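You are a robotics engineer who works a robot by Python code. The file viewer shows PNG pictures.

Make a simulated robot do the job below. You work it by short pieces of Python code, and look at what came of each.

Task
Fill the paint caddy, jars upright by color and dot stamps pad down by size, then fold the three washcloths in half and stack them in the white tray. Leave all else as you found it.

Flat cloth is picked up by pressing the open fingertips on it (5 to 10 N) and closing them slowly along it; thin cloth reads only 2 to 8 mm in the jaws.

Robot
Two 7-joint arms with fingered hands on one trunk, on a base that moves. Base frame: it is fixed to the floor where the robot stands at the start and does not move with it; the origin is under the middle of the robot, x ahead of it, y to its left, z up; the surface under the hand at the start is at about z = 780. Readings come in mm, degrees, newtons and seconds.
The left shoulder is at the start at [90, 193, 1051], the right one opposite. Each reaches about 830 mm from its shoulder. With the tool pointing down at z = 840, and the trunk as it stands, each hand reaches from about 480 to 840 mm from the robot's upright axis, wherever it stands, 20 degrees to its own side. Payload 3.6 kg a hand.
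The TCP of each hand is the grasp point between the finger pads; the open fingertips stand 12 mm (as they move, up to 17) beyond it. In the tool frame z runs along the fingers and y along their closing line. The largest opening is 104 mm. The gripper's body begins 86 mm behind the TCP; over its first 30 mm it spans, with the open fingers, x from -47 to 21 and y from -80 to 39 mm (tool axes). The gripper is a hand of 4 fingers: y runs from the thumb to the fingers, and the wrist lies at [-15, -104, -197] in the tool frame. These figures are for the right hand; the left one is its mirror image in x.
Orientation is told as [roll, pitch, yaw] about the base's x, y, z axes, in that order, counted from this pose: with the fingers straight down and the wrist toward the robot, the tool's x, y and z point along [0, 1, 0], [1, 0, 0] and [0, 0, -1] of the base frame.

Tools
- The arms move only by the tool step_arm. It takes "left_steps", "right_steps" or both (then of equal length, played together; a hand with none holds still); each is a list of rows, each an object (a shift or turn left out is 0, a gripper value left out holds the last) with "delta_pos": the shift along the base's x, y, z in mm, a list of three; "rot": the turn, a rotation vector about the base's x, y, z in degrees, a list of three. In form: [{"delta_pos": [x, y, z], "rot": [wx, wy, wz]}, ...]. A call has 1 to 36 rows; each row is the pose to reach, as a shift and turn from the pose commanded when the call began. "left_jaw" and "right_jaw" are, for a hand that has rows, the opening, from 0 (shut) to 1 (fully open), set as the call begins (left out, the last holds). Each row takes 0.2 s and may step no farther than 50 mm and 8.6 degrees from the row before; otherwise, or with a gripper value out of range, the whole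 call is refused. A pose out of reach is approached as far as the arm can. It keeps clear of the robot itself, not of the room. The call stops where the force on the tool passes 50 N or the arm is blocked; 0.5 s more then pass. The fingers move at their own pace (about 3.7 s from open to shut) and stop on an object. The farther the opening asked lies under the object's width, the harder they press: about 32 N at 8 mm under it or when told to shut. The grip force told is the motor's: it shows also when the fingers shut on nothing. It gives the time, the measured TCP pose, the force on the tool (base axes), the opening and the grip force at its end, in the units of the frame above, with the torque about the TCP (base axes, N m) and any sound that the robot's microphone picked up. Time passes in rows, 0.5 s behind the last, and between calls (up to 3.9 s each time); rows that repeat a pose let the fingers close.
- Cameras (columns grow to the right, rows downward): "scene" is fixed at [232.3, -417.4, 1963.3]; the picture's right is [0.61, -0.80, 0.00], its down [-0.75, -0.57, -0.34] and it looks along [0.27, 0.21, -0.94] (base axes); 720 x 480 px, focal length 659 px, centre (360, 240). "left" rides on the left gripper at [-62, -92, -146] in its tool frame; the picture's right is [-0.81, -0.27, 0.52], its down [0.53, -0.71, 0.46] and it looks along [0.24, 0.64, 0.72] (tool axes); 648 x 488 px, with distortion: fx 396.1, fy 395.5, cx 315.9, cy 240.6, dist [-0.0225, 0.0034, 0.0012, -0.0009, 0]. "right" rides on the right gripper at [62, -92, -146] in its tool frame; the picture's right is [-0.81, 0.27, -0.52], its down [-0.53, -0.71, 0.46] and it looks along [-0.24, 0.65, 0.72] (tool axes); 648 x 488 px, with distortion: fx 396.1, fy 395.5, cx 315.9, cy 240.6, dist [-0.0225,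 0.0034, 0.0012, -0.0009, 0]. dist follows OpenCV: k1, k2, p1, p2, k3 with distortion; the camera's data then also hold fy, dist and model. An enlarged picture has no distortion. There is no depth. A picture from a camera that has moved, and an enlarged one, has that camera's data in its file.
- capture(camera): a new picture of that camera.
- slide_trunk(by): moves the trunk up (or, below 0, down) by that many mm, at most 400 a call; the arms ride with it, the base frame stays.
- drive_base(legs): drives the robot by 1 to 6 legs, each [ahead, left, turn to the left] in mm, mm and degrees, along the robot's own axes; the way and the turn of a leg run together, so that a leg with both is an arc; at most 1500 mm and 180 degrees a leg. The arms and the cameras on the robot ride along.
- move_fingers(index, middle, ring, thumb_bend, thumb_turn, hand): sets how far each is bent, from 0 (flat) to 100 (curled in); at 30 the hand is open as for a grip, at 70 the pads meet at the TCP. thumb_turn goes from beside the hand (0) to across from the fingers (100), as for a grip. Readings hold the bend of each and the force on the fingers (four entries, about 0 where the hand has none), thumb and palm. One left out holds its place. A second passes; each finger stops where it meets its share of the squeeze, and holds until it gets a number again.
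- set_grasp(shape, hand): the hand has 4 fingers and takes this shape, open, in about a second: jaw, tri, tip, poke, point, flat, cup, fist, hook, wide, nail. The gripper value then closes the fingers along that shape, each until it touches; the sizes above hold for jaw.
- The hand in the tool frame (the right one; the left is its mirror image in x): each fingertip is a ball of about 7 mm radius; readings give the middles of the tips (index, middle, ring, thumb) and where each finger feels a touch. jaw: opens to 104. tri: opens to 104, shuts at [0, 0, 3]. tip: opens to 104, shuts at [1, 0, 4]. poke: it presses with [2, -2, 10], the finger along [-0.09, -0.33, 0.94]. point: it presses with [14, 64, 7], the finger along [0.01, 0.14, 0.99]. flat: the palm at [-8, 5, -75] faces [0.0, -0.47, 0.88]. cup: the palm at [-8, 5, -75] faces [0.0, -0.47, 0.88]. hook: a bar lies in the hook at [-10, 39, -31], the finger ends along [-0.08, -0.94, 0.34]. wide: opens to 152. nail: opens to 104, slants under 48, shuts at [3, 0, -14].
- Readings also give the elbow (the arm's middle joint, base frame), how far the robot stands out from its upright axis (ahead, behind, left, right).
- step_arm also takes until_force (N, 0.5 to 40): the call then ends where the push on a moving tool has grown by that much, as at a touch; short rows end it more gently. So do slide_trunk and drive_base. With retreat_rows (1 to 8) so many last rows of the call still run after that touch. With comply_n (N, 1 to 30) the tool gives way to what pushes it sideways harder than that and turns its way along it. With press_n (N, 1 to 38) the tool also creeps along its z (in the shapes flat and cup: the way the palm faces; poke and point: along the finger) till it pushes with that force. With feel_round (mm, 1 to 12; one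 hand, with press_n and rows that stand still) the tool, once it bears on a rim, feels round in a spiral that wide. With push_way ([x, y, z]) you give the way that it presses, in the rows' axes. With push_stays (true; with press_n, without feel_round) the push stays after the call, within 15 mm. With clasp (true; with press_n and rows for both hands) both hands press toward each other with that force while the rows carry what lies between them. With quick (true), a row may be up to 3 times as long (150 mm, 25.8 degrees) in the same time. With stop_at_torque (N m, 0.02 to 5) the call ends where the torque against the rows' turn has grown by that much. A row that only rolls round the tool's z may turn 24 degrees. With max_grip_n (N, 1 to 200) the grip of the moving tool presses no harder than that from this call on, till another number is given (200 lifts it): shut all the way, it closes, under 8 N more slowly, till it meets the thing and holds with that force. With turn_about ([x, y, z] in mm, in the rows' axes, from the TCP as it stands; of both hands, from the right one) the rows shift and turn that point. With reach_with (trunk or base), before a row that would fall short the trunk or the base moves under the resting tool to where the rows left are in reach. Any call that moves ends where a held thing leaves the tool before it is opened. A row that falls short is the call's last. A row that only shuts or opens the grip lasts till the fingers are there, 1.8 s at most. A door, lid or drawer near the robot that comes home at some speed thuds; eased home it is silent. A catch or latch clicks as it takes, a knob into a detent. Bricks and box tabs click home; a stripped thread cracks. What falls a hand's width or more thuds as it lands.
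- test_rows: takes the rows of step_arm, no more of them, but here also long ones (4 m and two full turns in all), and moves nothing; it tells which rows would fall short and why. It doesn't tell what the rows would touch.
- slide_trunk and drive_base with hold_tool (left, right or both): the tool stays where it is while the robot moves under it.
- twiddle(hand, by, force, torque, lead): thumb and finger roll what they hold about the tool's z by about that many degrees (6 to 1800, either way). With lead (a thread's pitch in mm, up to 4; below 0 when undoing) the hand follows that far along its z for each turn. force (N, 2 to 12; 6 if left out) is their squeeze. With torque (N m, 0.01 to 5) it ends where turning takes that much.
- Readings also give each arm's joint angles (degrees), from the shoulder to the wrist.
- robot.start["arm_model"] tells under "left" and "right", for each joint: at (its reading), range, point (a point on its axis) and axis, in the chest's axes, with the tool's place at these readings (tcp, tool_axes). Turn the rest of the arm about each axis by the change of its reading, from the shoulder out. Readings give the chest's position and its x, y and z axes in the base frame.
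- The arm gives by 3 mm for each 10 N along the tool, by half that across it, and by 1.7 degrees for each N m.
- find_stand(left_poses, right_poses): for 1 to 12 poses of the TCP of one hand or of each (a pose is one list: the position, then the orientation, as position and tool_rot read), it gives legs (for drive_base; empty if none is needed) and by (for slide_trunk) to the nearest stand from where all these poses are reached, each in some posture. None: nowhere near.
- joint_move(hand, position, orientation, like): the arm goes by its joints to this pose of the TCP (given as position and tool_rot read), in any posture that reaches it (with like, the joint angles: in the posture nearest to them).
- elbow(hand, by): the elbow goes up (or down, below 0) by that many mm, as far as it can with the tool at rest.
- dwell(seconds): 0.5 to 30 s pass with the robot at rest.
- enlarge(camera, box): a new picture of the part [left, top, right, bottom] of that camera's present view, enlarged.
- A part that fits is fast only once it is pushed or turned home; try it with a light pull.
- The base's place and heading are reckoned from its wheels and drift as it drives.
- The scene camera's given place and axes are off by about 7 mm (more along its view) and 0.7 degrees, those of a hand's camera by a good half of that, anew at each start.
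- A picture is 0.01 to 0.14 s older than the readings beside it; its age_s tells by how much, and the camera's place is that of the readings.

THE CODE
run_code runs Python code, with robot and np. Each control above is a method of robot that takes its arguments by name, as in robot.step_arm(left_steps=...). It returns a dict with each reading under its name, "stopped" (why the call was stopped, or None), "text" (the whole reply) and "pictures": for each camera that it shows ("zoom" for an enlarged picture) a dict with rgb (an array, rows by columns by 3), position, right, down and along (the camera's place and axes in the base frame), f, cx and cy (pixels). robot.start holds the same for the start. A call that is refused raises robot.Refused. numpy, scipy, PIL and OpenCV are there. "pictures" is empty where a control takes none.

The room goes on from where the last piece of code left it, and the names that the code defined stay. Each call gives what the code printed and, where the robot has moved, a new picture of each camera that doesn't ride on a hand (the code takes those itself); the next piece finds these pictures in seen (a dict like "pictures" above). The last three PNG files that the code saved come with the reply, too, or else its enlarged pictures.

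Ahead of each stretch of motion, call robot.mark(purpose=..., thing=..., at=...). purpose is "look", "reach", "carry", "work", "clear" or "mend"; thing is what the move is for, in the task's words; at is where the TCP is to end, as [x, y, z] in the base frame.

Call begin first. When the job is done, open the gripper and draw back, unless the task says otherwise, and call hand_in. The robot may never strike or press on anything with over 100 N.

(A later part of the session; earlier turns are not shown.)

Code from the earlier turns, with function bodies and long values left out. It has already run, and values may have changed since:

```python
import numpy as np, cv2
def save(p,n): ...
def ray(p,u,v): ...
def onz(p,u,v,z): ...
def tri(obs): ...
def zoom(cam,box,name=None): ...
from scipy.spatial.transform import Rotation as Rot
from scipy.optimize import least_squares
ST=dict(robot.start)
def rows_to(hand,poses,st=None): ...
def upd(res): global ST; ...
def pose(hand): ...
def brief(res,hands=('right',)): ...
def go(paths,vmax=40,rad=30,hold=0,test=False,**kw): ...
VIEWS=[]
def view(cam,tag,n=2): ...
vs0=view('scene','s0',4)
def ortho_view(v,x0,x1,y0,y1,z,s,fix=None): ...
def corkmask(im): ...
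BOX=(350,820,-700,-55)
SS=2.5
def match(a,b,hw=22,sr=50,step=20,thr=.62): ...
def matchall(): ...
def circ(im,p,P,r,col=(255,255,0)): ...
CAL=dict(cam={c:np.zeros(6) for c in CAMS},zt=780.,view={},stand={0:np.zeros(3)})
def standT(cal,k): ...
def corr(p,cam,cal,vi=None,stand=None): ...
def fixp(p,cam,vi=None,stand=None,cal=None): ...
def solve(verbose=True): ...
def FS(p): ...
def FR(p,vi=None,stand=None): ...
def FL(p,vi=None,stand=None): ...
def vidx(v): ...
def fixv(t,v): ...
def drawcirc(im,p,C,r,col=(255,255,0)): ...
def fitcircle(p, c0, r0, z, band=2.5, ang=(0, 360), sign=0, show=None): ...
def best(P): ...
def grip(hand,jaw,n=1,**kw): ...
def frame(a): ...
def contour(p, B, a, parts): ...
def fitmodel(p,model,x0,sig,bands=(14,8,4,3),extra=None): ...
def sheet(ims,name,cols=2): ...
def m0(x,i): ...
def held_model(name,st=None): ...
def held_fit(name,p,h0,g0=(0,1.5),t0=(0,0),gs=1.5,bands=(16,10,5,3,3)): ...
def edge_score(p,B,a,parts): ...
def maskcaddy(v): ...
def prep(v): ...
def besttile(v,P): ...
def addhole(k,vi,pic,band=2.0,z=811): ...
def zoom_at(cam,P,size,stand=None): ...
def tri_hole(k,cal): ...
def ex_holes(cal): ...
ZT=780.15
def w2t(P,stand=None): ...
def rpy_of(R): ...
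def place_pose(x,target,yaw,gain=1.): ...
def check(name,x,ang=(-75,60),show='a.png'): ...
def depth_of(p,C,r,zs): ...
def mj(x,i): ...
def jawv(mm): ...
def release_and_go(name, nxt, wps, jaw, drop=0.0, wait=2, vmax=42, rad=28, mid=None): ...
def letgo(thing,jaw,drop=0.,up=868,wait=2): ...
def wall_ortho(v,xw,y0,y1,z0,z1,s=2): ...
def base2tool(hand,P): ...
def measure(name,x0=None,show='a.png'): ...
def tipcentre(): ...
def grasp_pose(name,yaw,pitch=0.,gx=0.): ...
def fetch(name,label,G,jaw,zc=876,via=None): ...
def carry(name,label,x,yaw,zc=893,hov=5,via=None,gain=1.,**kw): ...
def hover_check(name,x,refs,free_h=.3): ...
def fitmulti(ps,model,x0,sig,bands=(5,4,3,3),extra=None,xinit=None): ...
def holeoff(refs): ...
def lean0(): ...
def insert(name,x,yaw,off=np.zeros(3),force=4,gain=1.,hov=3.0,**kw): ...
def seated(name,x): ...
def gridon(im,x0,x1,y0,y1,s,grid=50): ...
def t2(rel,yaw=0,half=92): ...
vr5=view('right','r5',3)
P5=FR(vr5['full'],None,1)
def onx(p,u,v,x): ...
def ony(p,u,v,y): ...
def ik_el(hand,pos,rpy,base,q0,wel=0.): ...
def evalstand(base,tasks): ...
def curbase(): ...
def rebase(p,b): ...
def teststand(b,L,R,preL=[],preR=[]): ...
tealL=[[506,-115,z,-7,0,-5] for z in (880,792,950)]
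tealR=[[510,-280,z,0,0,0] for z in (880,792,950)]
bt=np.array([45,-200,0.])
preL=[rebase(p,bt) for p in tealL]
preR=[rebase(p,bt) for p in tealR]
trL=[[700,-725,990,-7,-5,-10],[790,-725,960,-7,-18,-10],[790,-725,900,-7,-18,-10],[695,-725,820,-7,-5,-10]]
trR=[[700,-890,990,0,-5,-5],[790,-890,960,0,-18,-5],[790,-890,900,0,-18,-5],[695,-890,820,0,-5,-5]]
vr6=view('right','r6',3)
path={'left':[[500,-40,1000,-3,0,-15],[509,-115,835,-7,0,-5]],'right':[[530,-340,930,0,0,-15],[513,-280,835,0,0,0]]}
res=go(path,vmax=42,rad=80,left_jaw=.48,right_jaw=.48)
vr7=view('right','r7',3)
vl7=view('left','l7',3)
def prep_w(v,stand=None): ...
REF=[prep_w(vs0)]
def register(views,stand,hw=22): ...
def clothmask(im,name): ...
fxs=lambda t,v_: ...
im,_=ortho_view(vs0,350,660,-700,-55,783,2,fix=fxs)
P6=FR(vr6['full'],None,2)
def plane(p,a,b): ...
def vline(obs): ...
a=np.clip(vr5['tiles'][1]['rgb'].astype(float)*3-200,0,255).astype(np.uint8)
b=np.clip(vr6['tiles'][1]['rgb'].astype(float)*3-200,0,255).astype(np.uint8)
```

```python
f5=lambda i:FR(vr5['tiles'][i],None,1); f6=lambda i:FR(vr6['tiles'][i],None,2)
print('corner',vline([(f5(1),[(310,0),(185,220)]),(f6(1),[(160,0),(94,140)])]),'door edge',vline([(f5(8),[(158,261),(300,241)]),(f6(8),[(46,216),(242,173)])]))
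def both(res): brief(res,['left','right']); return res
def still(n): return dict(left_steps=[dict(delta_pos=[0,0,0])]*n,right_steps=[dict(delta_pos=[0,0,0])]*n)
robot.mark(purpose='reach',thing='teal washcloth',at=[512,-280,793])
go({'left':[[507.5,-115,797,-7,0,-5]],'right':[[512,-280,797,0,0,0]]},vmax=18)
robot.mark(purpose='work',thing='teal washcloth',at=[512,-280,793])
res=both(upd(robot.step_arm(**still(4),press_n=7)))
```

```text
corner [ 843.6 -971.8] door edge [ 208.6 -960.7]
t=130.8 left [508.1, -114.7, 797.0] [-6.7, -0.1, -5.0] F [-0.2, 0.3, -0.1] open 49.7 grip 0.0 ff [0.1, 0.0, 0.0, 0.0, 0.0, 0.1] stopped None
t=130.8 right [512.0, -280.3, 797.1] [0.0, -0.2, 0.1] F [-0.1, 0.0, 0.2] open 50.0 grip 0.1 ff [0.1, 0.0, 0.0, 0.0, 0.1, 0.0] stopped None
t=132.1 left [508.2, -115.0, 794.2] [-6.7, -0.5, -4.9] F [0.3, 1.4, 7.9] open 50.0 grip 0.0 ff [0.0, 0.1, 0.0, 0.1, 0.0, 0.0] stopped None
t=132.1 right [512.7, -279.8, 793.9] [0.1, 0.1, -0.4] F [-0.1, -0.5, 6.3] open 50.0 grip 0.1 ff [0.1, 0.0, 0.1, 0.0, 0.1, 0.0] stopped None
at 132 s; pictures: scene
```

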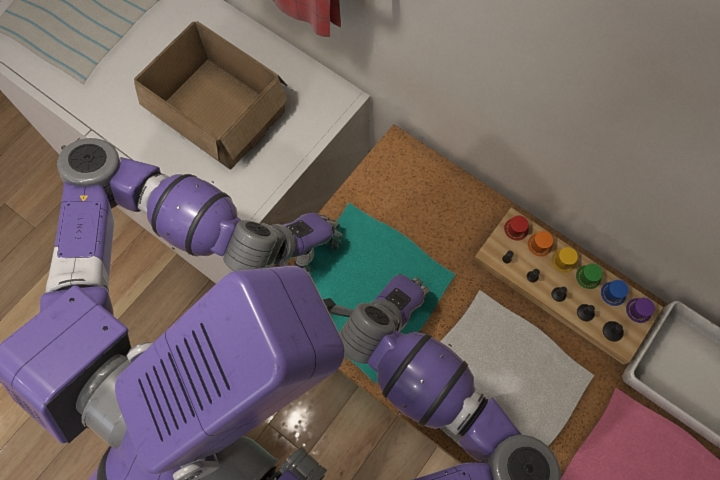

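```python
res=both(upd(robot.step_arm(**still(9),press_n=7,left_jaw=0.,right_jaw=0.,max_grip_n=25)))
print(res['left_fingertips'],res['right_fingertips'])
save(robot.capture(camera='right')['pictures']['right'],'a.png'); save(robot.capture(camera='left')['pictures']['left'],'b.png')
zoom('scene',[260,180,480,360],'c.png');
```

```text
t=136.5 left [509.2, -116.2, 793.1] [-6.7, -0.7, -5.1] F [0.7, -0.1, 2.3] open 5.9 grip 24.8 ff [0.1, 0.0, 0.0, 0.1, 0.0, 0.0] stopped stopped in row 7 (right hand): the held thing left the tool; the commanded pose is now the measured one
t=136.5 right [512.9, -279.9, 793.8] [0.1, 0.0, -0.3] F [0.3, 0.0, 5.8] open 0.0 grip 0.1 ff [0.0, 0.1, 0.0, 0.0, 0.0, 0.1] stopped stopped in row 7 (right hand): the held thing left the tool; the commanded pose is now the measured one
[[-5.7, -6.5, 0.2], [11.7, 16.9, 2.0], [27.9, 2.9, 0.0], [4.0, 2.7, -2.7]] [[6.9, 3.3, 4.2], [-11.7, 10.2, 3.3], [-26.7, 3.2, 0.2], [-2.0, 9.3, -2.3]]
at 138 s; pictures: scene, a.png, b.png, c.png
```

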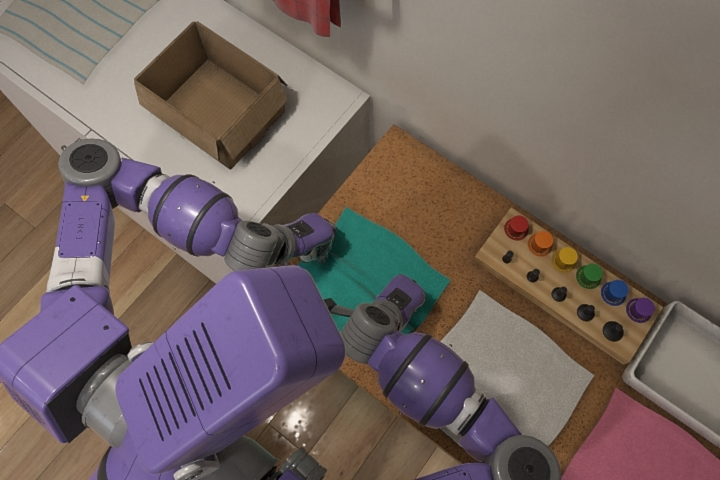

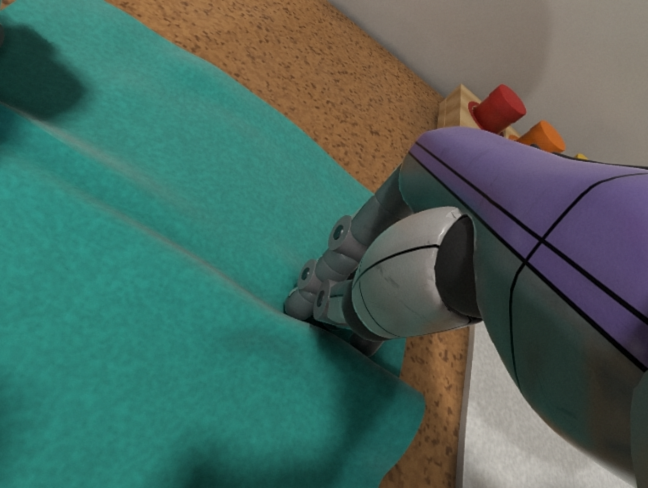

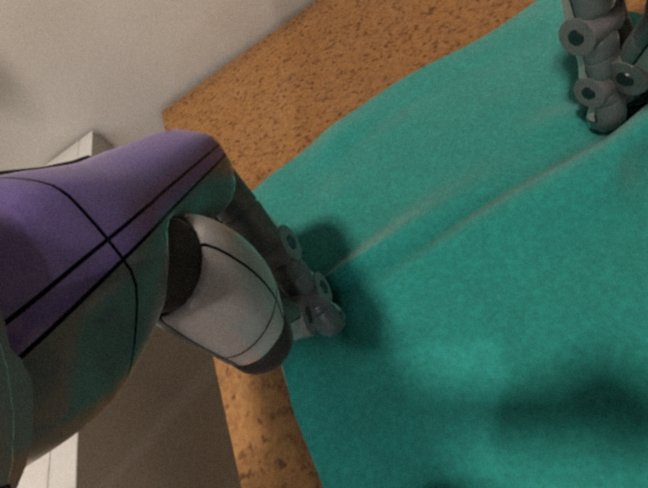

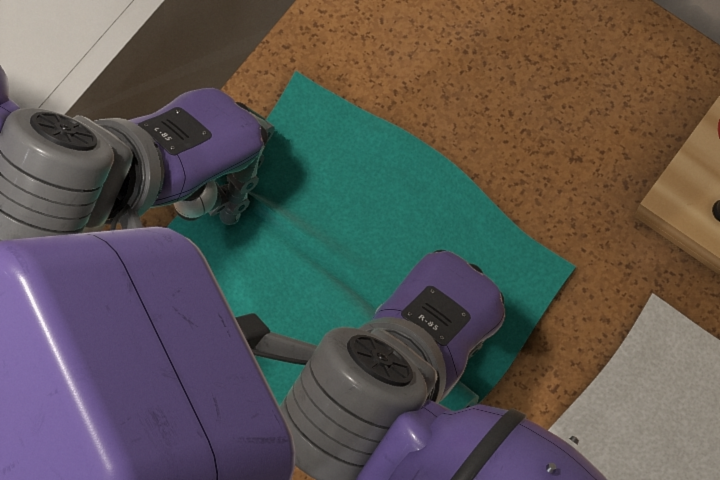

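```python
print(ST['text'])
a=zoom('right',[240,220,440,420]);b=zoom('left',[220,220,420,420]);c=zoom('left',[520,20,648,170]);d=zoom('scene',[295,195,375,275])
br=lambda p:(255*(p['rgb']/255.)**.65).astype(np.uint8)
sheet([br(a),br(b),br(c),br(d)],'a.png')
```

```text
time_s: 136.5
left_position: [509.2, -116.2, 793.1]
left_tool_rot: [-6.7, -0.7, -5.1]
left_ft_force: [0.7, -0.1, 2.3]
left_mean force: [2.12, -0.95, 6.62]
left_wrist_torque: [-0.01, -0.11, -0.02]
left_opening: 5.9
left_grip_force: 24.8
left_shape: jaw
left_bend: [73.0, 64.0, 71.0, 69.0, 100.0]
left_finger forces: [0.1, 0.0, 0.0, 0.1, 0.0, 0.0]
left_fingertips: [[-5.7, -6.5, 0.2], [11.7, 16.9, 2.0], [27.9, 2.9, 0.0], [4.0, 2.7, -2.7]]
left_joint angles: [107.8, 50.2, -86.4, 134.0, 39.0, -78.1, 84.2]
left_elbow: [345.0, 214.0, 990.0]
right_position: [512.9, -279.9, 793.8]
right_tool_rot: [0.1, 0.0, -0.3]
right_ft_force: [0.3, 0.0, 5.8]
right_mean force: [-0.81, 0.7, 7.07]
right_wrist_torque: [-0.04, -0.09, 0.03]
right_opening: 0.0
right_grip_force: 0.1
right_shape: jaw
right_bend: [71.0, 68.0, 71.0, 72.0, 100.0]
right_finger forces: [0.0, 0.1, 0.0, 0.0, 0.0, 0.1]
right_fingertips: [[6.9, 3.3, 4.2], [-11.7, 10.2, 3.3], [-26.7, 3.2, 0.2], [-2.0, 9.3, -2.3]]
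right_joint angles: [112.8, 42.7, -90.6, 131.8, 40.3, -89.2, 90.3]
right_elbow: [377.0, -581.9, 1001.0]
left joints allow a turn about the tool's z of: [240.0, -90.0]
right joints allow a turn about the tool's z of: [80.0, -250.0]
trunk travel left (down, up): [-283.0, 254.0]
robot x, y, heading: [45.8, -201.4, 0.1]
stands out: [520.0, 290.0, 480.0, 440.0]
chest position: [116.5, -200.4, 1065.7]
chest axes: [[0.8183, 0.0019, -0.5749], [-0.0023, 1.0, 0.0], [0.5749, 0.0013, 0.8183]]
stopped in row 7 (right hand): the held thing left the tool; the commanded pose is now the measured one
at 140 s; pictures: a.png
```

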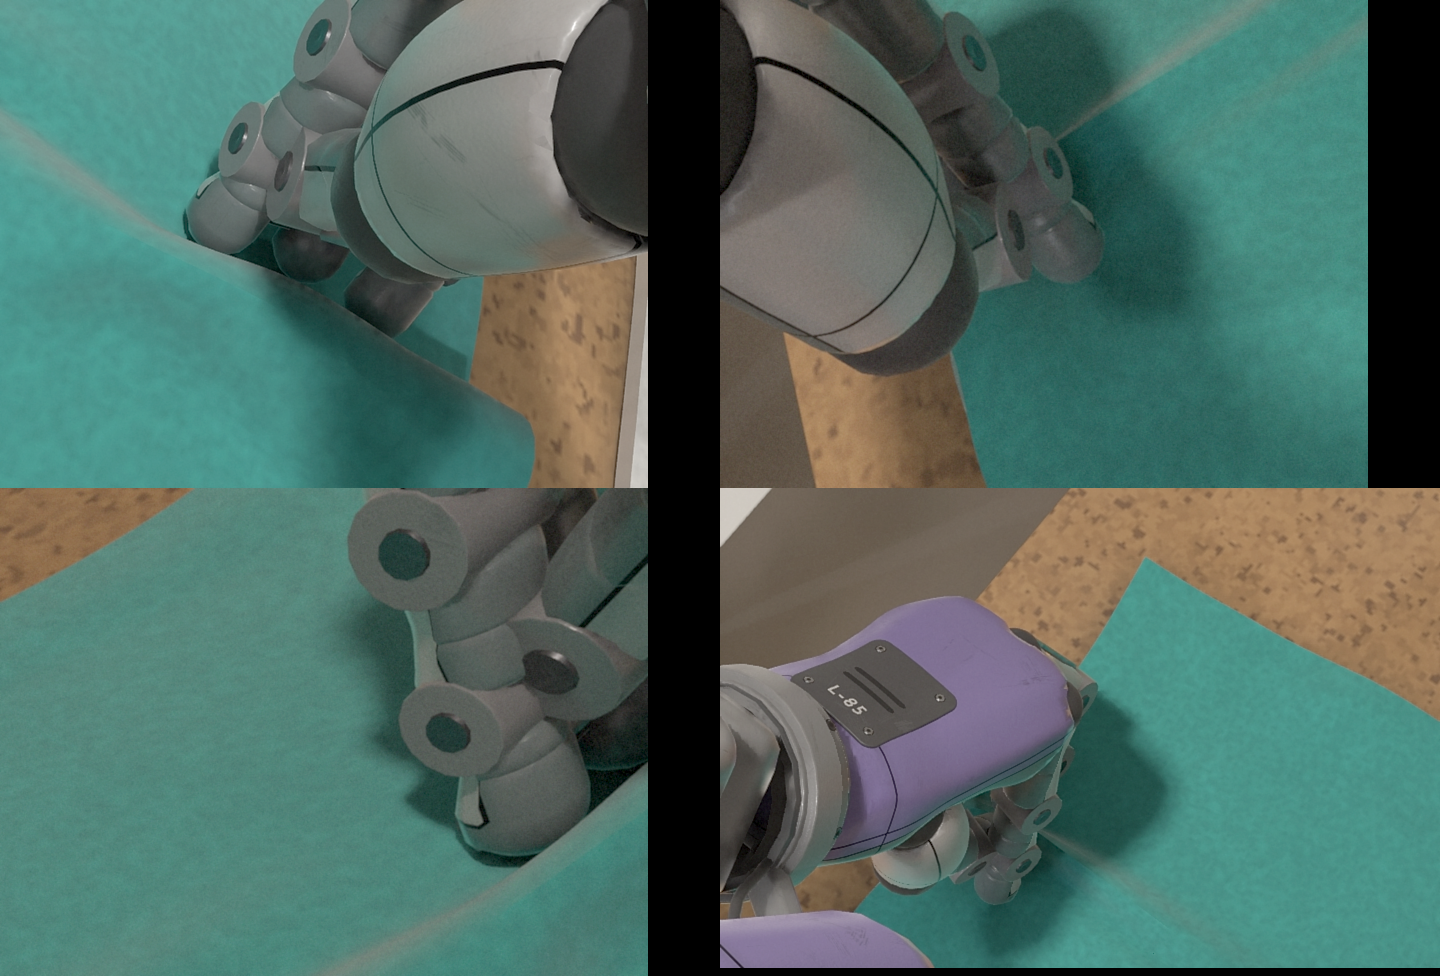

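```python
def look(cams=('scene','left','right'),box=(340,680,-380,-40),z=783,s=1.6,name='a.png',n=2):
    ims=[]; vs={}
    for c in cams:
        v=view(c,'tmp',4 if c=='scene' else n); VIEWS.pop(); vs[c]=v
        im,_=ortho_view(v,*box,z,s,fix=fxs); ims.append(gridon((255*(im/255.)**.8).astype(np.uint8),*box,s))
    sheet(ims,name,3); return vs
vs=look()
a=zoom('right',[240,220,440,420]);
print(tri([(FR(a,None,2),175,235),(FL(c,None,2),470,394)]))
```

```text
(array([ 514.7, -270.9,  774. ]), [array([ 3. , -8.2]), array([9.4, 7.5])])
at 148 s; pictures: a.png
```

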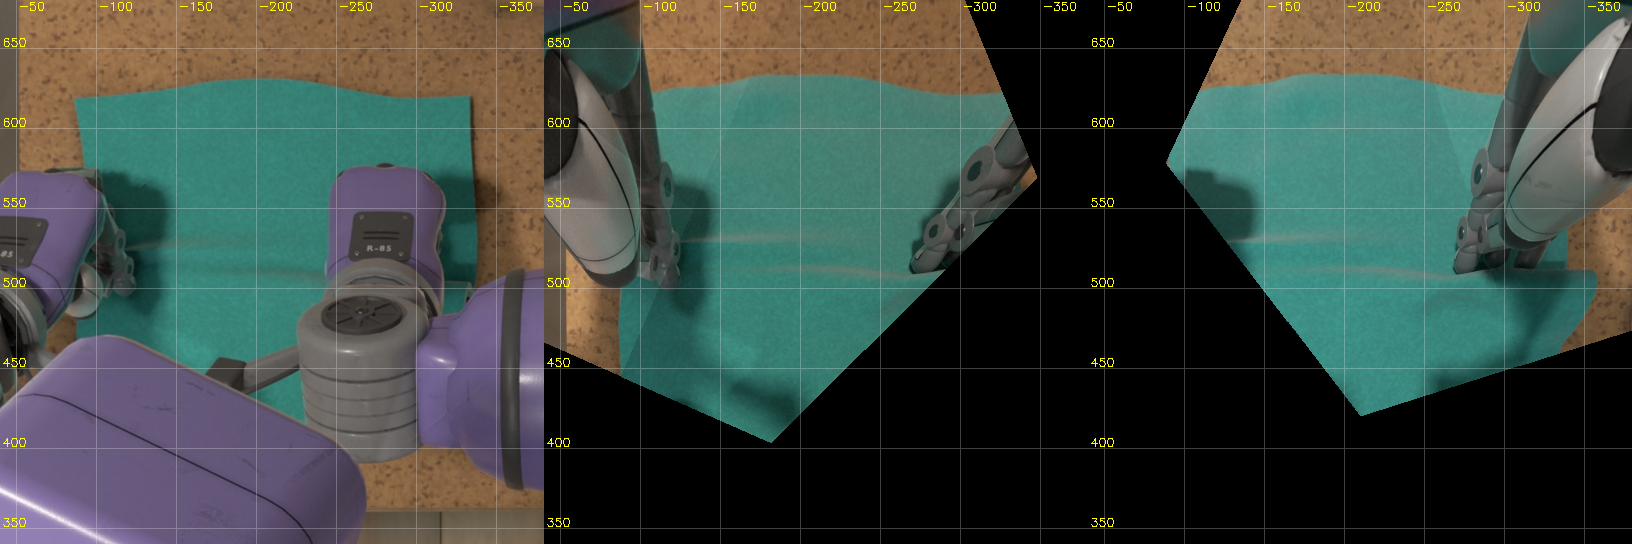

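```python
robot.mark(purpose='mend',thing='teal washcloth',at=[512,-280,830])
res=go({'left':[[508,-117,830,-5,0,-5]],'right':[[512,-280,830,0,0,0]]},vmax=7,left_jaw=.75,right_jaw=.75)
print(res['left_fingertips'],res['right_fingertips'])
vs=look()
save(vs['right']['full'],'b.png'); save(vs['left']['full'],'c.png')
```

```text
t=150.1 left [508.3, -116.7, 829.0] [-5.2, 0.1, -5.1] F [-0.1, 0.1, -0.4] open 76.6 grip 0.1 ff [0.0, 0.0, 0.1, 0.0, 0.0, 0.0] stopped None
t=150.1 right [511.9, -280.2, 827.5] [0.2, 0.2, 0.1] F [-0.3, 0.2, 0.1] open 78.8 grip 0.0 ff [0.0, 0.0, 0.1, 0.0, 0.0, 0.0] stopped None
[[-5.8, 47.3, 4.0], [11.1, 44.9, 3.6], [26.8, 46.4, 0.1], [0.3, -47.0, 2.2]] [[5.9, 45.1, 4.2], [-11.0, 46.4, 4.2], [-27.3, 46.0, -0.5], [0.1, -47.1, 2.7]]
at 150 s; pictures: scene, a.png, b.png, c.png
```

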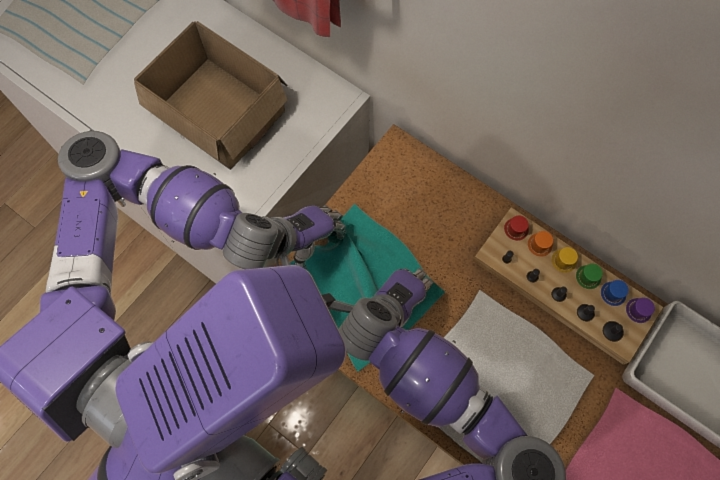

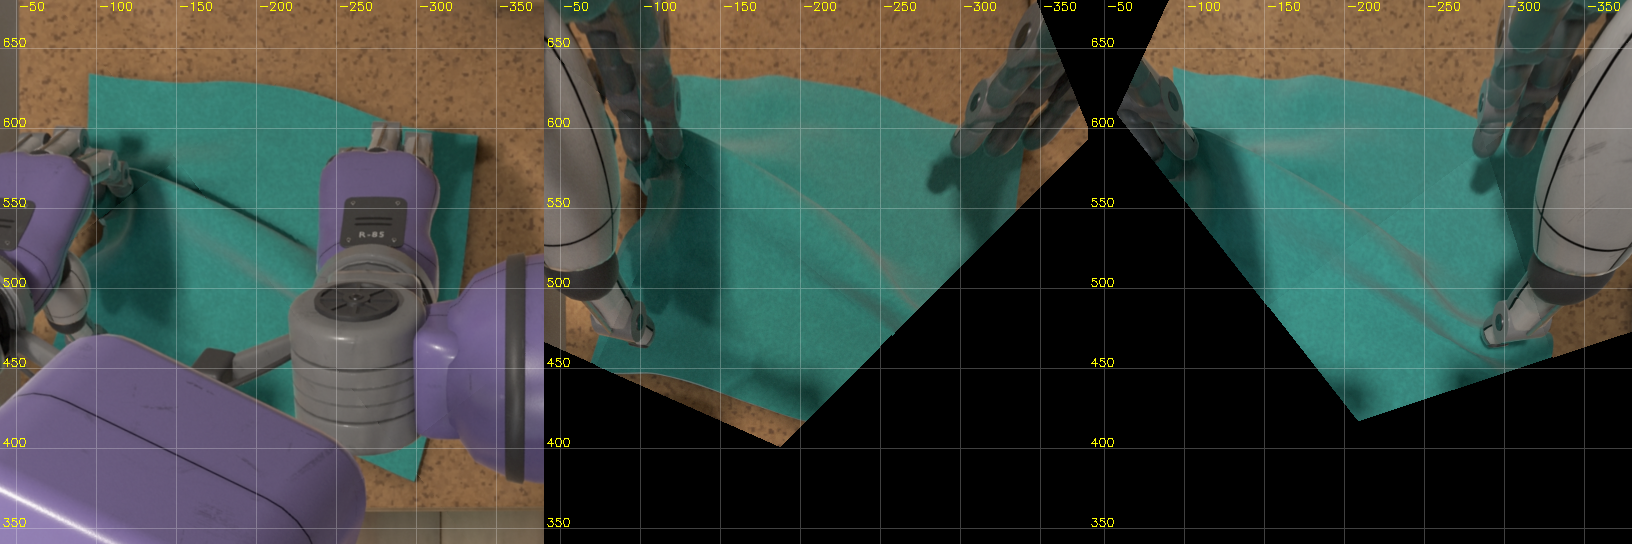

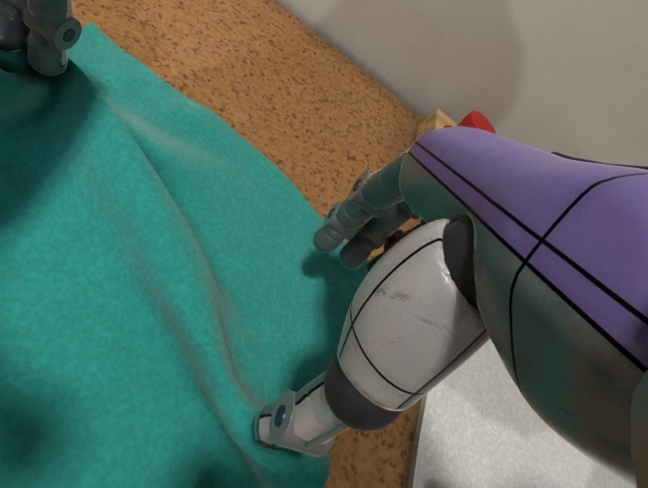

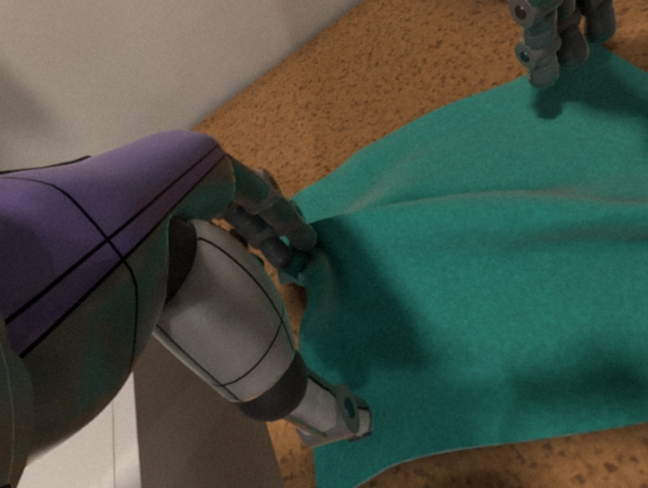

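```python
a=zoom('right',[210,360,370,480]);b=zoom('left',[220,190,370,310]);c=zoom('right',[0,0,140,110]);d=zoom('scene',[305,205,375,265])
sheet([br(a),br(b),br(c),br(d)],'a.png')
```

```text
at 150 s; pictures: a.png
```

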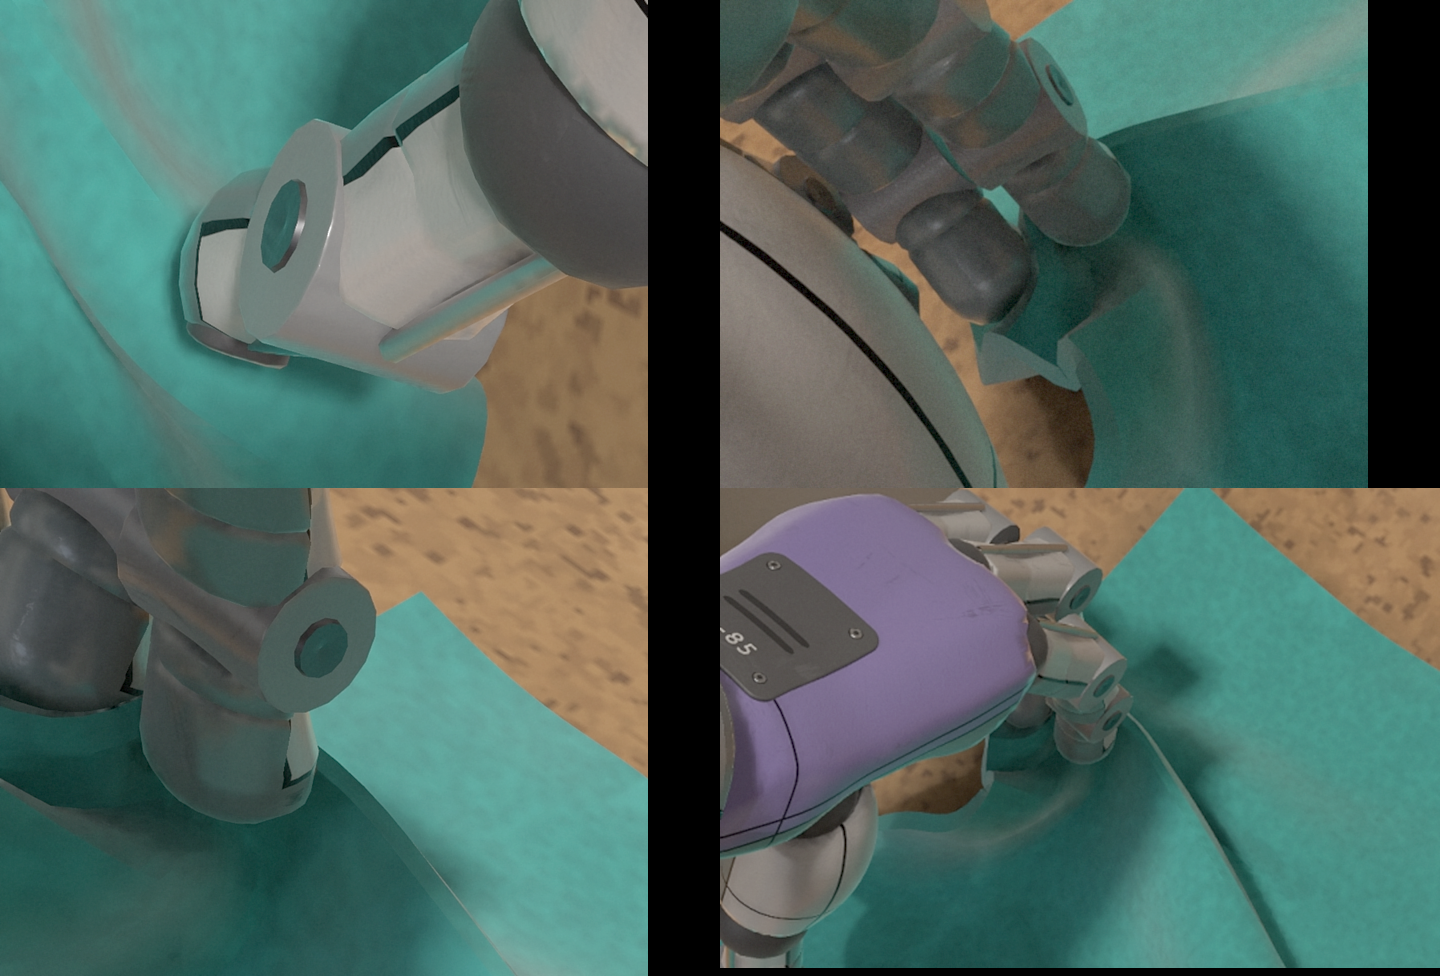

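```python
robot.mark(purpose='mend',thing='teal washcloth',at=[512,-280,870])
res=go({'left':[[508,-117,872,-5,0,-5]],'right':[[512,-280,872,0,0,0]]},vmax=12)
vs=look()
save(vs['right']['full'],'b.png'); save(vs['left']['full'],'c.png')
```

```text
t=152.2 left [507.8, -117.0, 871.8] [-5.2, 0.1, -5.1] F [0.0, -0.3, -0.1] open 76.3 grip 0.0 ff [0.0, 0.1, 0.0, 0.1, 0.0, 0.0] stopped None
t=152.2 right [511.4, -279.7, 871.9] [0.0, 0.0, -0.1] F [0.1, -0.1, 0.0] open 78.8 grip 0.0 ff [0.0, 0.0, 0.0, 0.0, 0.1, 0.0] stopped None
at 152 s; pictures: scene, a.png, b.png, c.png
```

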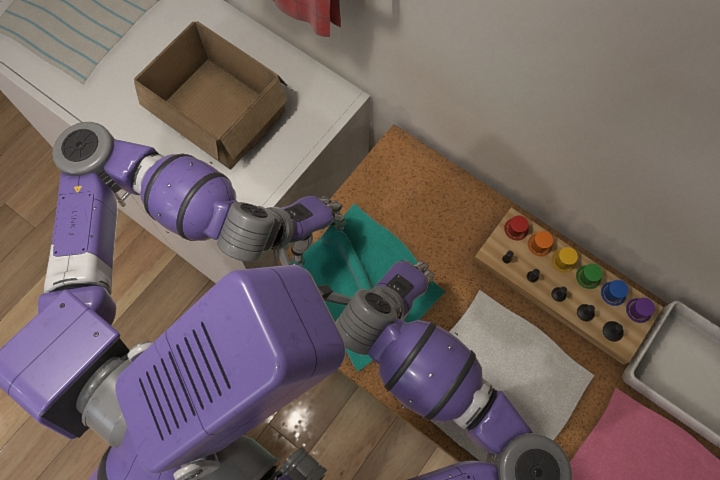

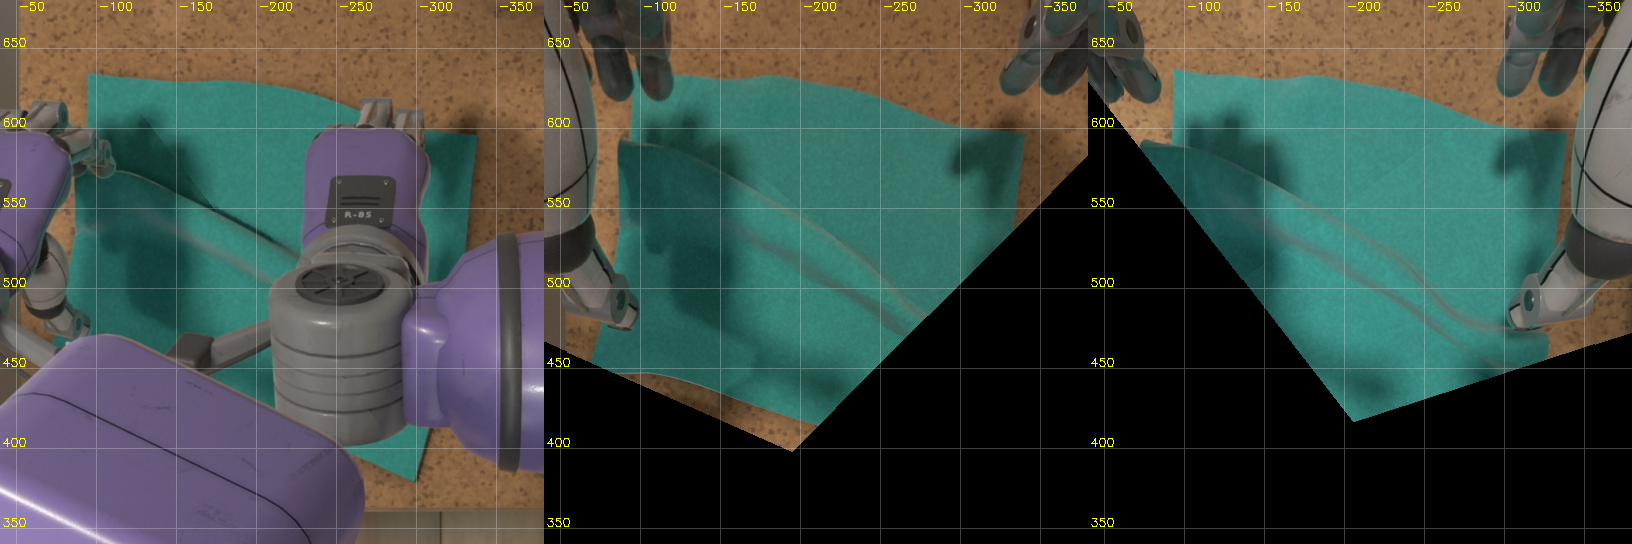

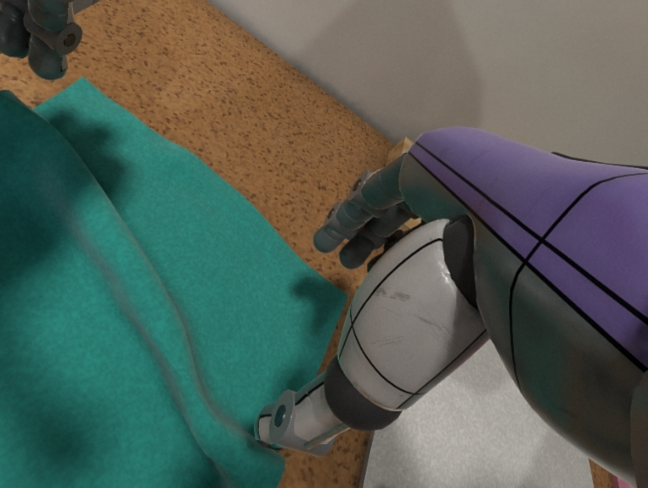

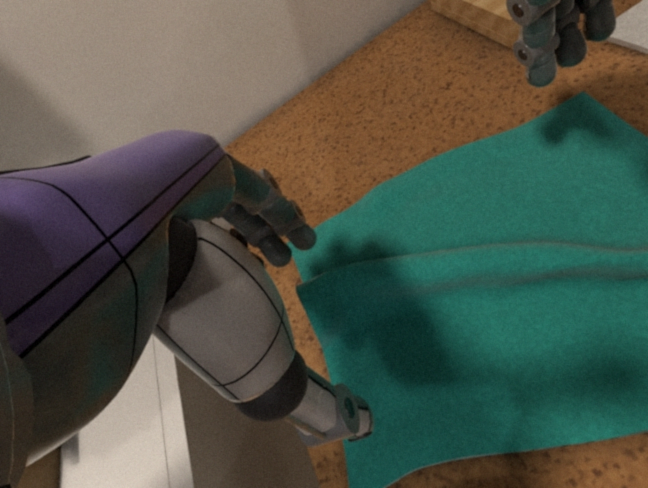

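```python
La=[465.5,-108,804,-3,20,-5]; Lb=[409,-101,801,-3,20,-5]; Ra=[558,-300,797,0,0,0]; Rb=[586,-303,794,0,0,0]
print(robot.test_rows(left_steps=rows_to('left',[La,Lb]),right_steps=rows_to('right',[Ra,Rb]))['text'])
```

```text
every row is in reach
left fingertips at the last pose, as now bent (base frame): [[450.0, -111.0, 782.0], [451.0, -94.0, 781.0], [455.0, -78.0, 784.0], [364.0, -97.0, 814.0]]
right fingertips at the last pose, as now bent (base frame): [[633.0, -297.0, 790.0], [632.0, -314.0, 790.0], [632.0, -330.0, 794.0], [540.0, -303.0, 791.0]]
at 152 s; pictures: scene
```

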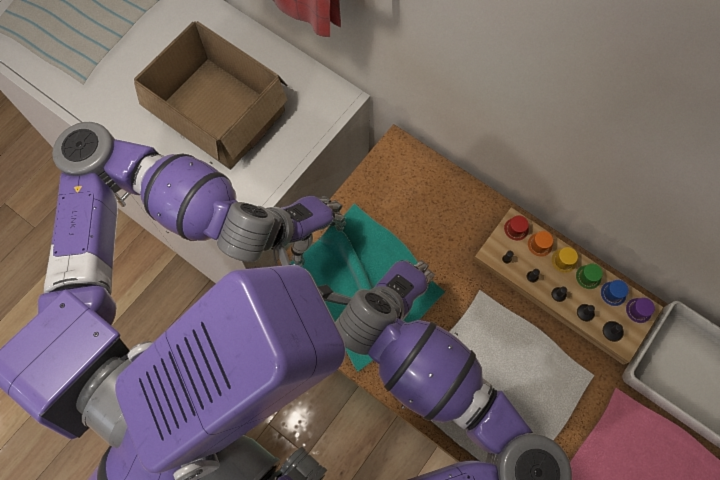

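```python
robot.mark(purpose='mend',thing='teal washcloth',at=[586,-303,794])
res=go({'left':[[468,-108,840,-3,18,-5],La],'right':[[556,-300,835,0,0,0],Ra]},vmax=15,rad=25,left_jaw=.29,right_jaw=.29)
res=both(upd(robot.step_arm(**still(3),press_n=5))); print(res['left_wrist_torque'],res['right_wrist_torque'])
pl,pr=pose('left'),pose('right')
res=go({'left':[pl+[-56,7,0,0,0,0]],'right':[pr+[28,-3,0,0,0,0]]},vmax=9,press_n=5)
vs=look()
```

```text
t=154.8 left [465.4, -108.0, 804.0] [-2.4, 19.8, -4.8] F [0.1, 0.1, -0.1] open 30.8 grip 0.1 ff [0.1, 0.1, 0.1, 0.0, 0.0, 0.0] stopped None
t=154.8 right [558.2, -300.4, 797.2] [0.0, 0.1, -0.1] F [-0.3, 0.0, 0.0] open 28.0 grip 0.1 ff [0.0, 0.0, 0.1, 0.0, 0.1, 0.0] stopped None
t=155.9 left [464.3, -108.1, 800.8] [-2.4, 19.4, -4.8] F [2.0, 0.3, 4.4] open 31.1 grip 0.0 ff [0.0, 0.0, 0.0, 0.0, 0.0, 0.0] stopped None
t=155.9 right [558.6, -300.3, 794.4] [0.0, -0.1, -0.1] F [-0.7, -0.6, 4.3] open 28.3 grip 0.1 ff [0.0, 0.0, 0.0, 0.0, 0.0, 0.0] stopped None
[-0.01, -0.13, -0.03] [-0.01, -0.04, 0.0]
t=158.2 left [409.3, -101.3, 801.2] [-2.4, 19.3, -4.7] F [3.6, 0.0, 4.1] open 31.5 grip 0.1 ff [0.1, 0.1, 0.0, 0.0, 0.0, 0.1] stopped None
t=158.2 right [586.0, -302.2, 793.2] [0.1, 0.1, -0.1] F [-4.2, 1.4, 6.5] open 21.3 grip 0.7 ff [0.0, 0.0, 0.1, 0.0, 0.0, 0.1] stopped None
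at 158 s; pictures: scene, a.png
```

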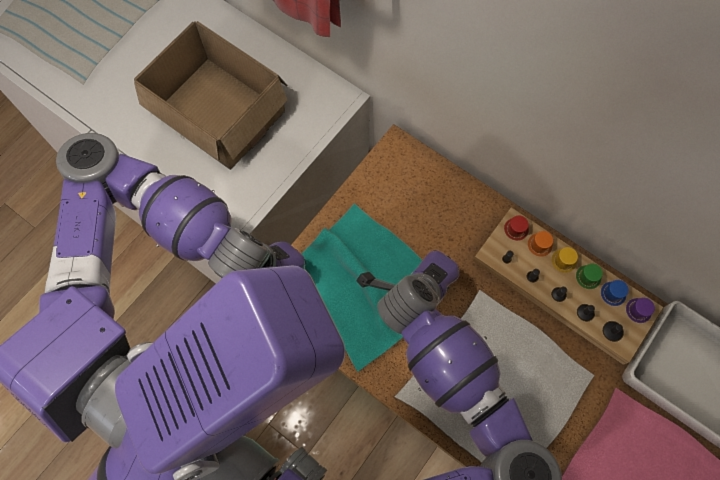

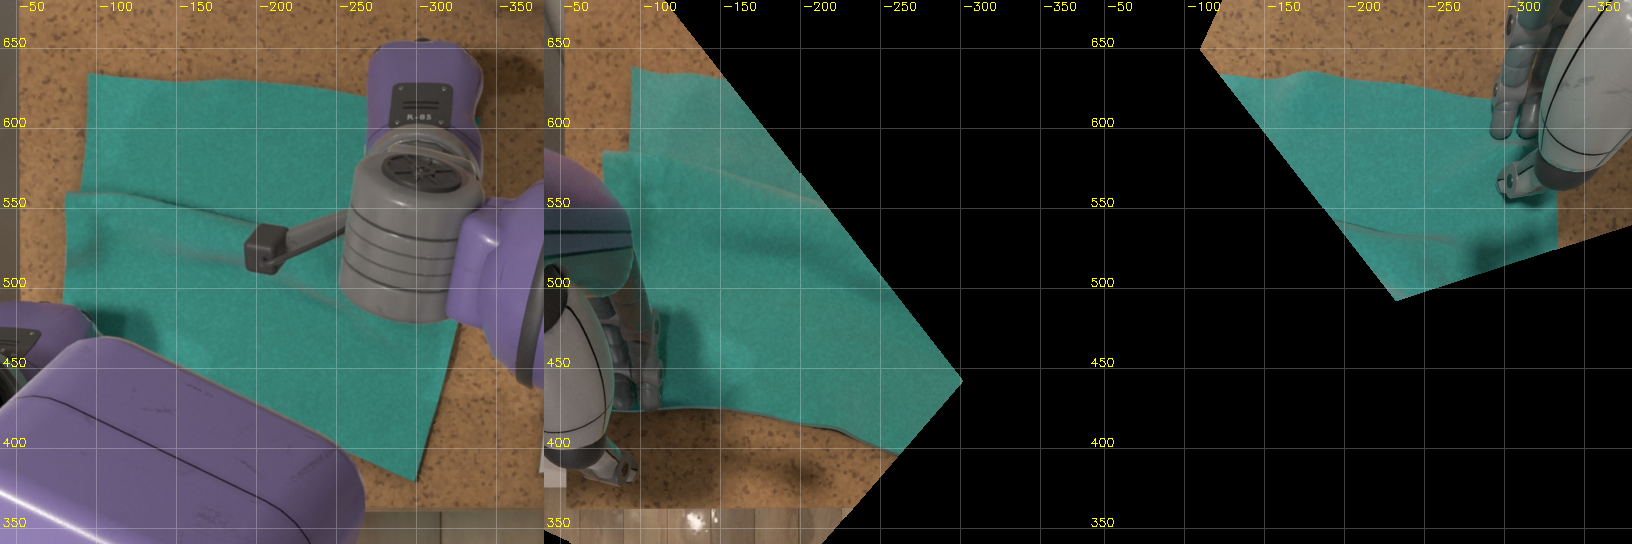

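```python
robot.mark(purpose='reach',thing='teal washcloth',at=[507,-279,793])
pl,pr=pose('left'),pose('right')
res=go({'left':[pl+[5,0,45,0,-4,0],[528,-115,845,-4,-.7,-7]],'right':[pr+[0,0,45,0,0,0],[507,-279,845,0,-.7,-5]]},vmax=30,rad=30)
res=upd(robot.set_grasp(shape='tip',hand='left')); res=upd(robot.set_grasp(shape='tip',hand='right'))
print(res['left_fingertips'],res['right_fingertips'],res['left_opening'],res['right_opening'])
vs=look()
save(vs['right']['full'],'b.png'); save(vs['left']['full'],'c.png')
```

```text
t=160.3 left [526.7, -115.1, 843.9] [-4.0, -0.1, -7.0] F [-0.1, 0.3, -0.3] open 30.4 grip 0.1 ff [0.0, 0.0, 0.1, 0.1, 0.0, 0.1] stopped None
t=160.3 right [507.0, -279.6, 842.5] [-0.1, -0.8, -4.6] F [-0.1, 0.0, 0.0] open 31.5 grip 0.1 ff [0.1, 0.1, 0.0, 0.0, 0.0, 0.1] stopped None
[[-0.2, 57.8, 1.8], [8.7, -3.1, -46.4], [24.4, -7.2, -54.6], [0.2, -59.3, 0.2]] [[1.0, 57.4, 2.2], [-8.9, -3.1, -43.3], [-25.0, -7.0, -53.2], [-0.2, -59.3, 2.0]] 97.6 96.2
at 168 s; pictures: scene, a.png, b.png, c.png
```

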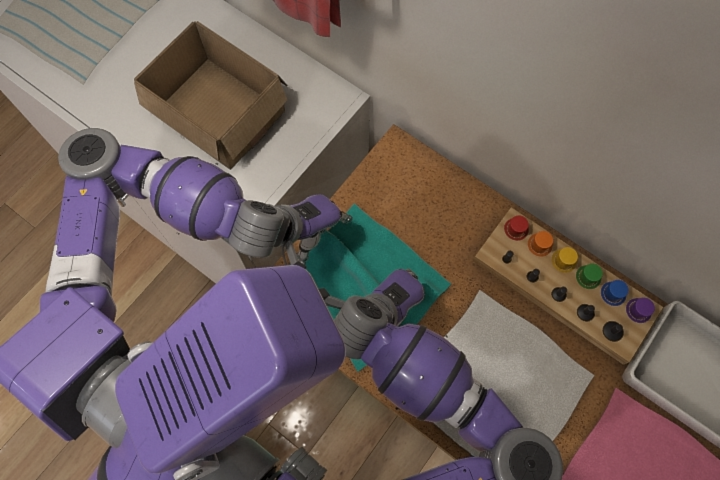

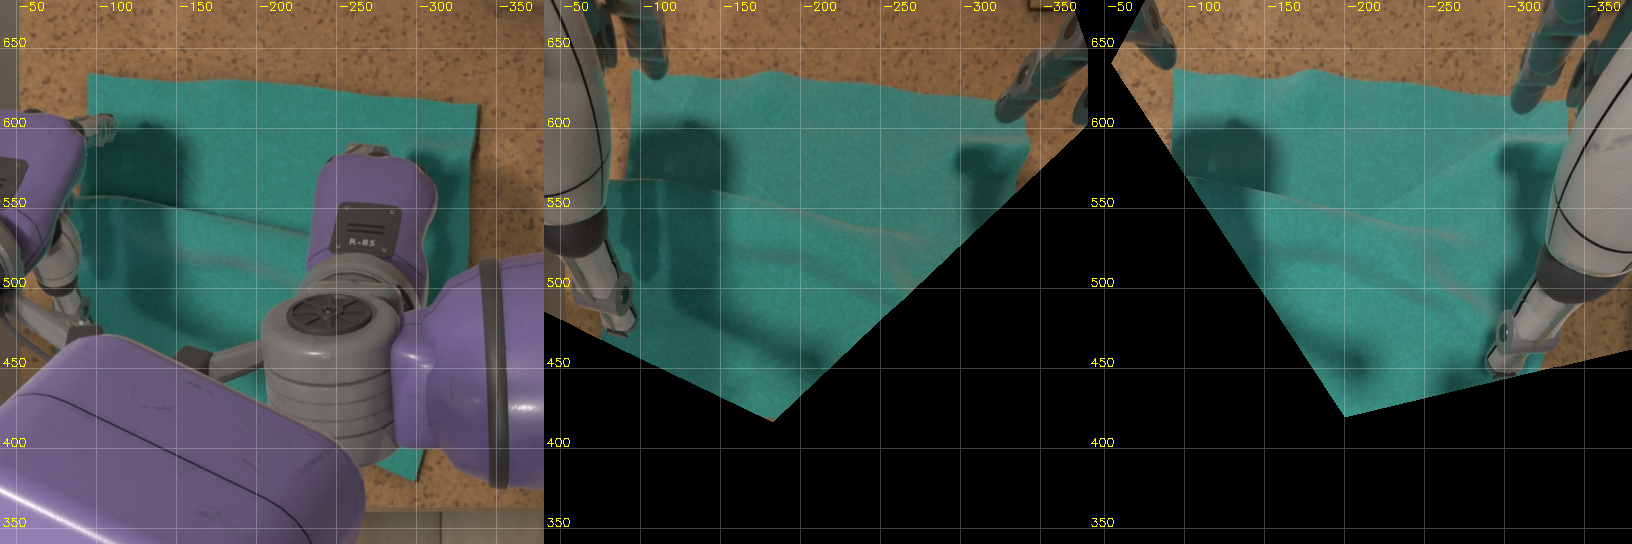

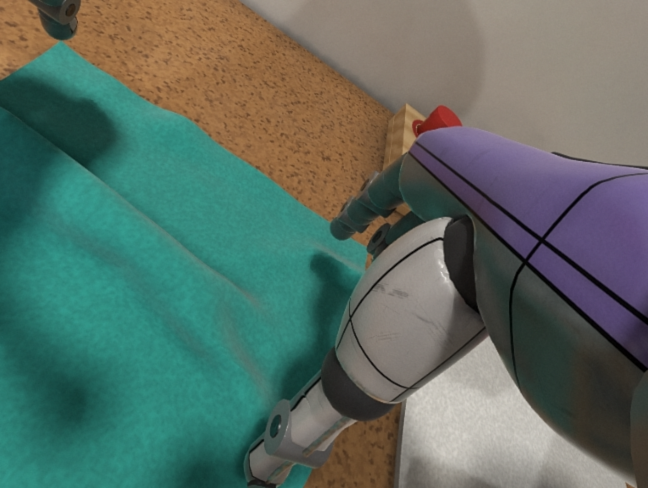

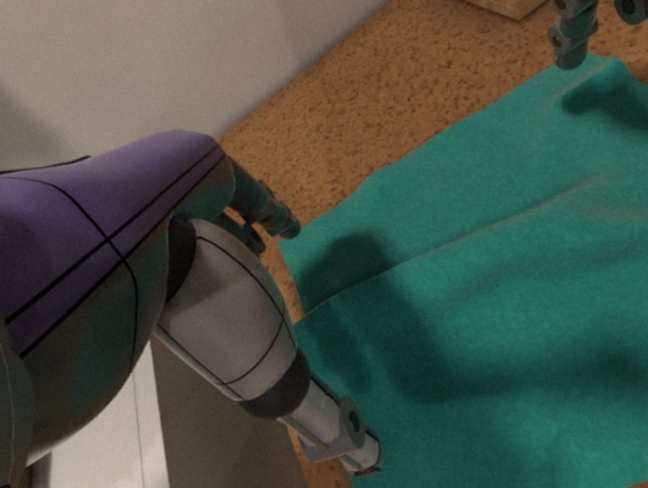

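```python
robot.mark(purpose='reach',thing='teal washcloth',at=[507,-279,792])
res=go({'left':[[528.5,-116,795,-4,-.7,-7]],'right':[[507,-279,795,0,-.4,-5]]},vmax=20)
T0={h:(np.array(res[h+'_wrist_torque']),np.array(res[h+'_ft_force'])) for h in ('left','right')}
robot.mark(purpose='work',thing='teal washcloth',at=[507,-279,792])
res=both(upd(robot.step_arm(**still(4),press_n=8)))
def cop():
    for h in ('left','right'):
        t=np.array(ST[h+'_wrist_torque'])-T0[h][0]; F=np.array(ST[h+'_ft_force'])-T0[h][1]
        print(h,'torque',np.round(t,2).tolist(),'F',F,'centre of pressure ahead',round(-(t[1]*1000+9*F[0])/F[2],0),ST[h+'_fingertips'][0],ST[h+'_fingertips'][3])
cop()
```

```text
t=169.1 left [528.5, -115.9, 794.2] [-4.3, -0.4, -7.3] F [-0.2, -0.1, 0.0] open 97.6 grip 0.0 ff [0.1, 0.1, 0.0, 0.0, 0.0, 0.1] stopped None
t=169.1 right [506.9, -279.0, 793.9] [-0.1, -0.8, -5.1] F [-0.1, 0.1, -0.1] open 96.2 grip 0.1 ff [0.0, 0.1, 0.1, 0.0, 0.1, 0.0] stopped None
t=170.5 left [528.8, -116.5, 790.7] [-4.3, -0.4, -7.4] F [-0.7, 1.6, 6.9] open 89.9 grip 0.1 ff [0.0, 0.1, 0.0, 0.0, 0.0, 0.0] stopped None
t=170.5 right [507.2, -278.7, 791.0] [-0.2, -0.2, -5.1] F [0.2, -0.5, 7.4] open 96.2 grip 0.1 ff [0.0, 0.0, 0.0, 0.1, 0.0, 0.0] stopped None
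left torque [0.06, 0.15, 0.01] F [-0.5  1.7  6.9] centre of pressure ahead -21.0 [-0.4, 58.7, 2.2] [1.1, -59.6, 0.3]
right torque [0.07, 0.22, 0.03] F [ 0.3 -0.6  7.5] centre of pressure ahead -30.0 [0.0, 58.8, 2.6] [-0.4, -59.2, 2.0]
at 171 s; pictures: scene
```

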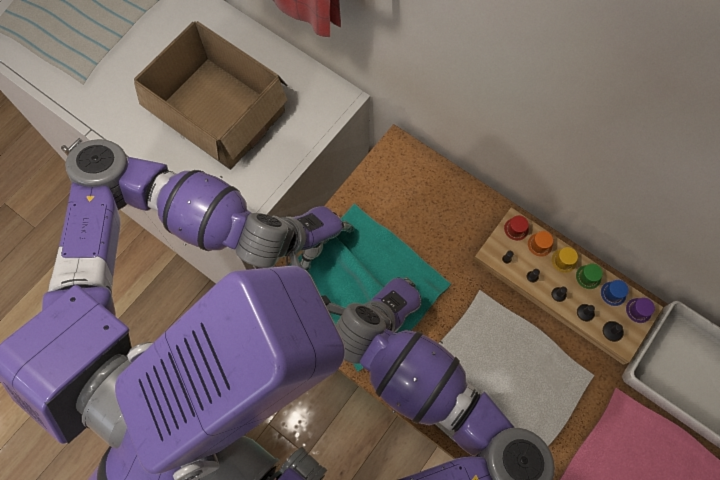

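```python
def pinch_rows(p0,p1,n=20): return [dict(delta_pos=[0,0,0],rot=[0,float(a),0]) for a in np.linspace(p0,p1,n)]
res=both(upd(robot.step_arm(left_steps=pinch_rows(.4,-.5),right_steps=pinch_rows(.5,-.3),press_n=8,left_jaw=0.,right_jaw=0.,max_grip_n=8)))
cop()
vs=look()
save(vs['right']['full'],'b.png'); save(vs['left']['full'],'c.png')
```

```text
t=176.7 left [528.2, -117.1, 794.6] [-4.3, -0.9, -7.2] F [-0.4, -0.2, 7.9] open 89.6 grip 7.6 ff [0.1, 0.0, 0.0, 0.1, 0.1, 0.1] stopped None
t=176.7 right [506.7, -278.6, 793.8] [-0.1, -0.7, -5.4] F [-1.4, 0.7, 8.5] open 93.4 grip 7.6 ff [0.0, 0.1, 0.1, 0.0, 0.0, 0.0] stopped None
left torque [0.0, 0.06, -0.01] F [-0.2 -0.1  7.9] centre of pressure ahead -7.0 [0.0, 38.8, 7.3] [0.0, -43.8, 3.8]
right torque [0.03, 0.18, 0.01] F [-1.3  0.6  8.6] centre of pressure ahead -20.0 [-0.4, 45.9, 5.8] [0.4, -49.8, 3.8]
at 177 s; pictures: scene, a.png, b.png, c.png
```

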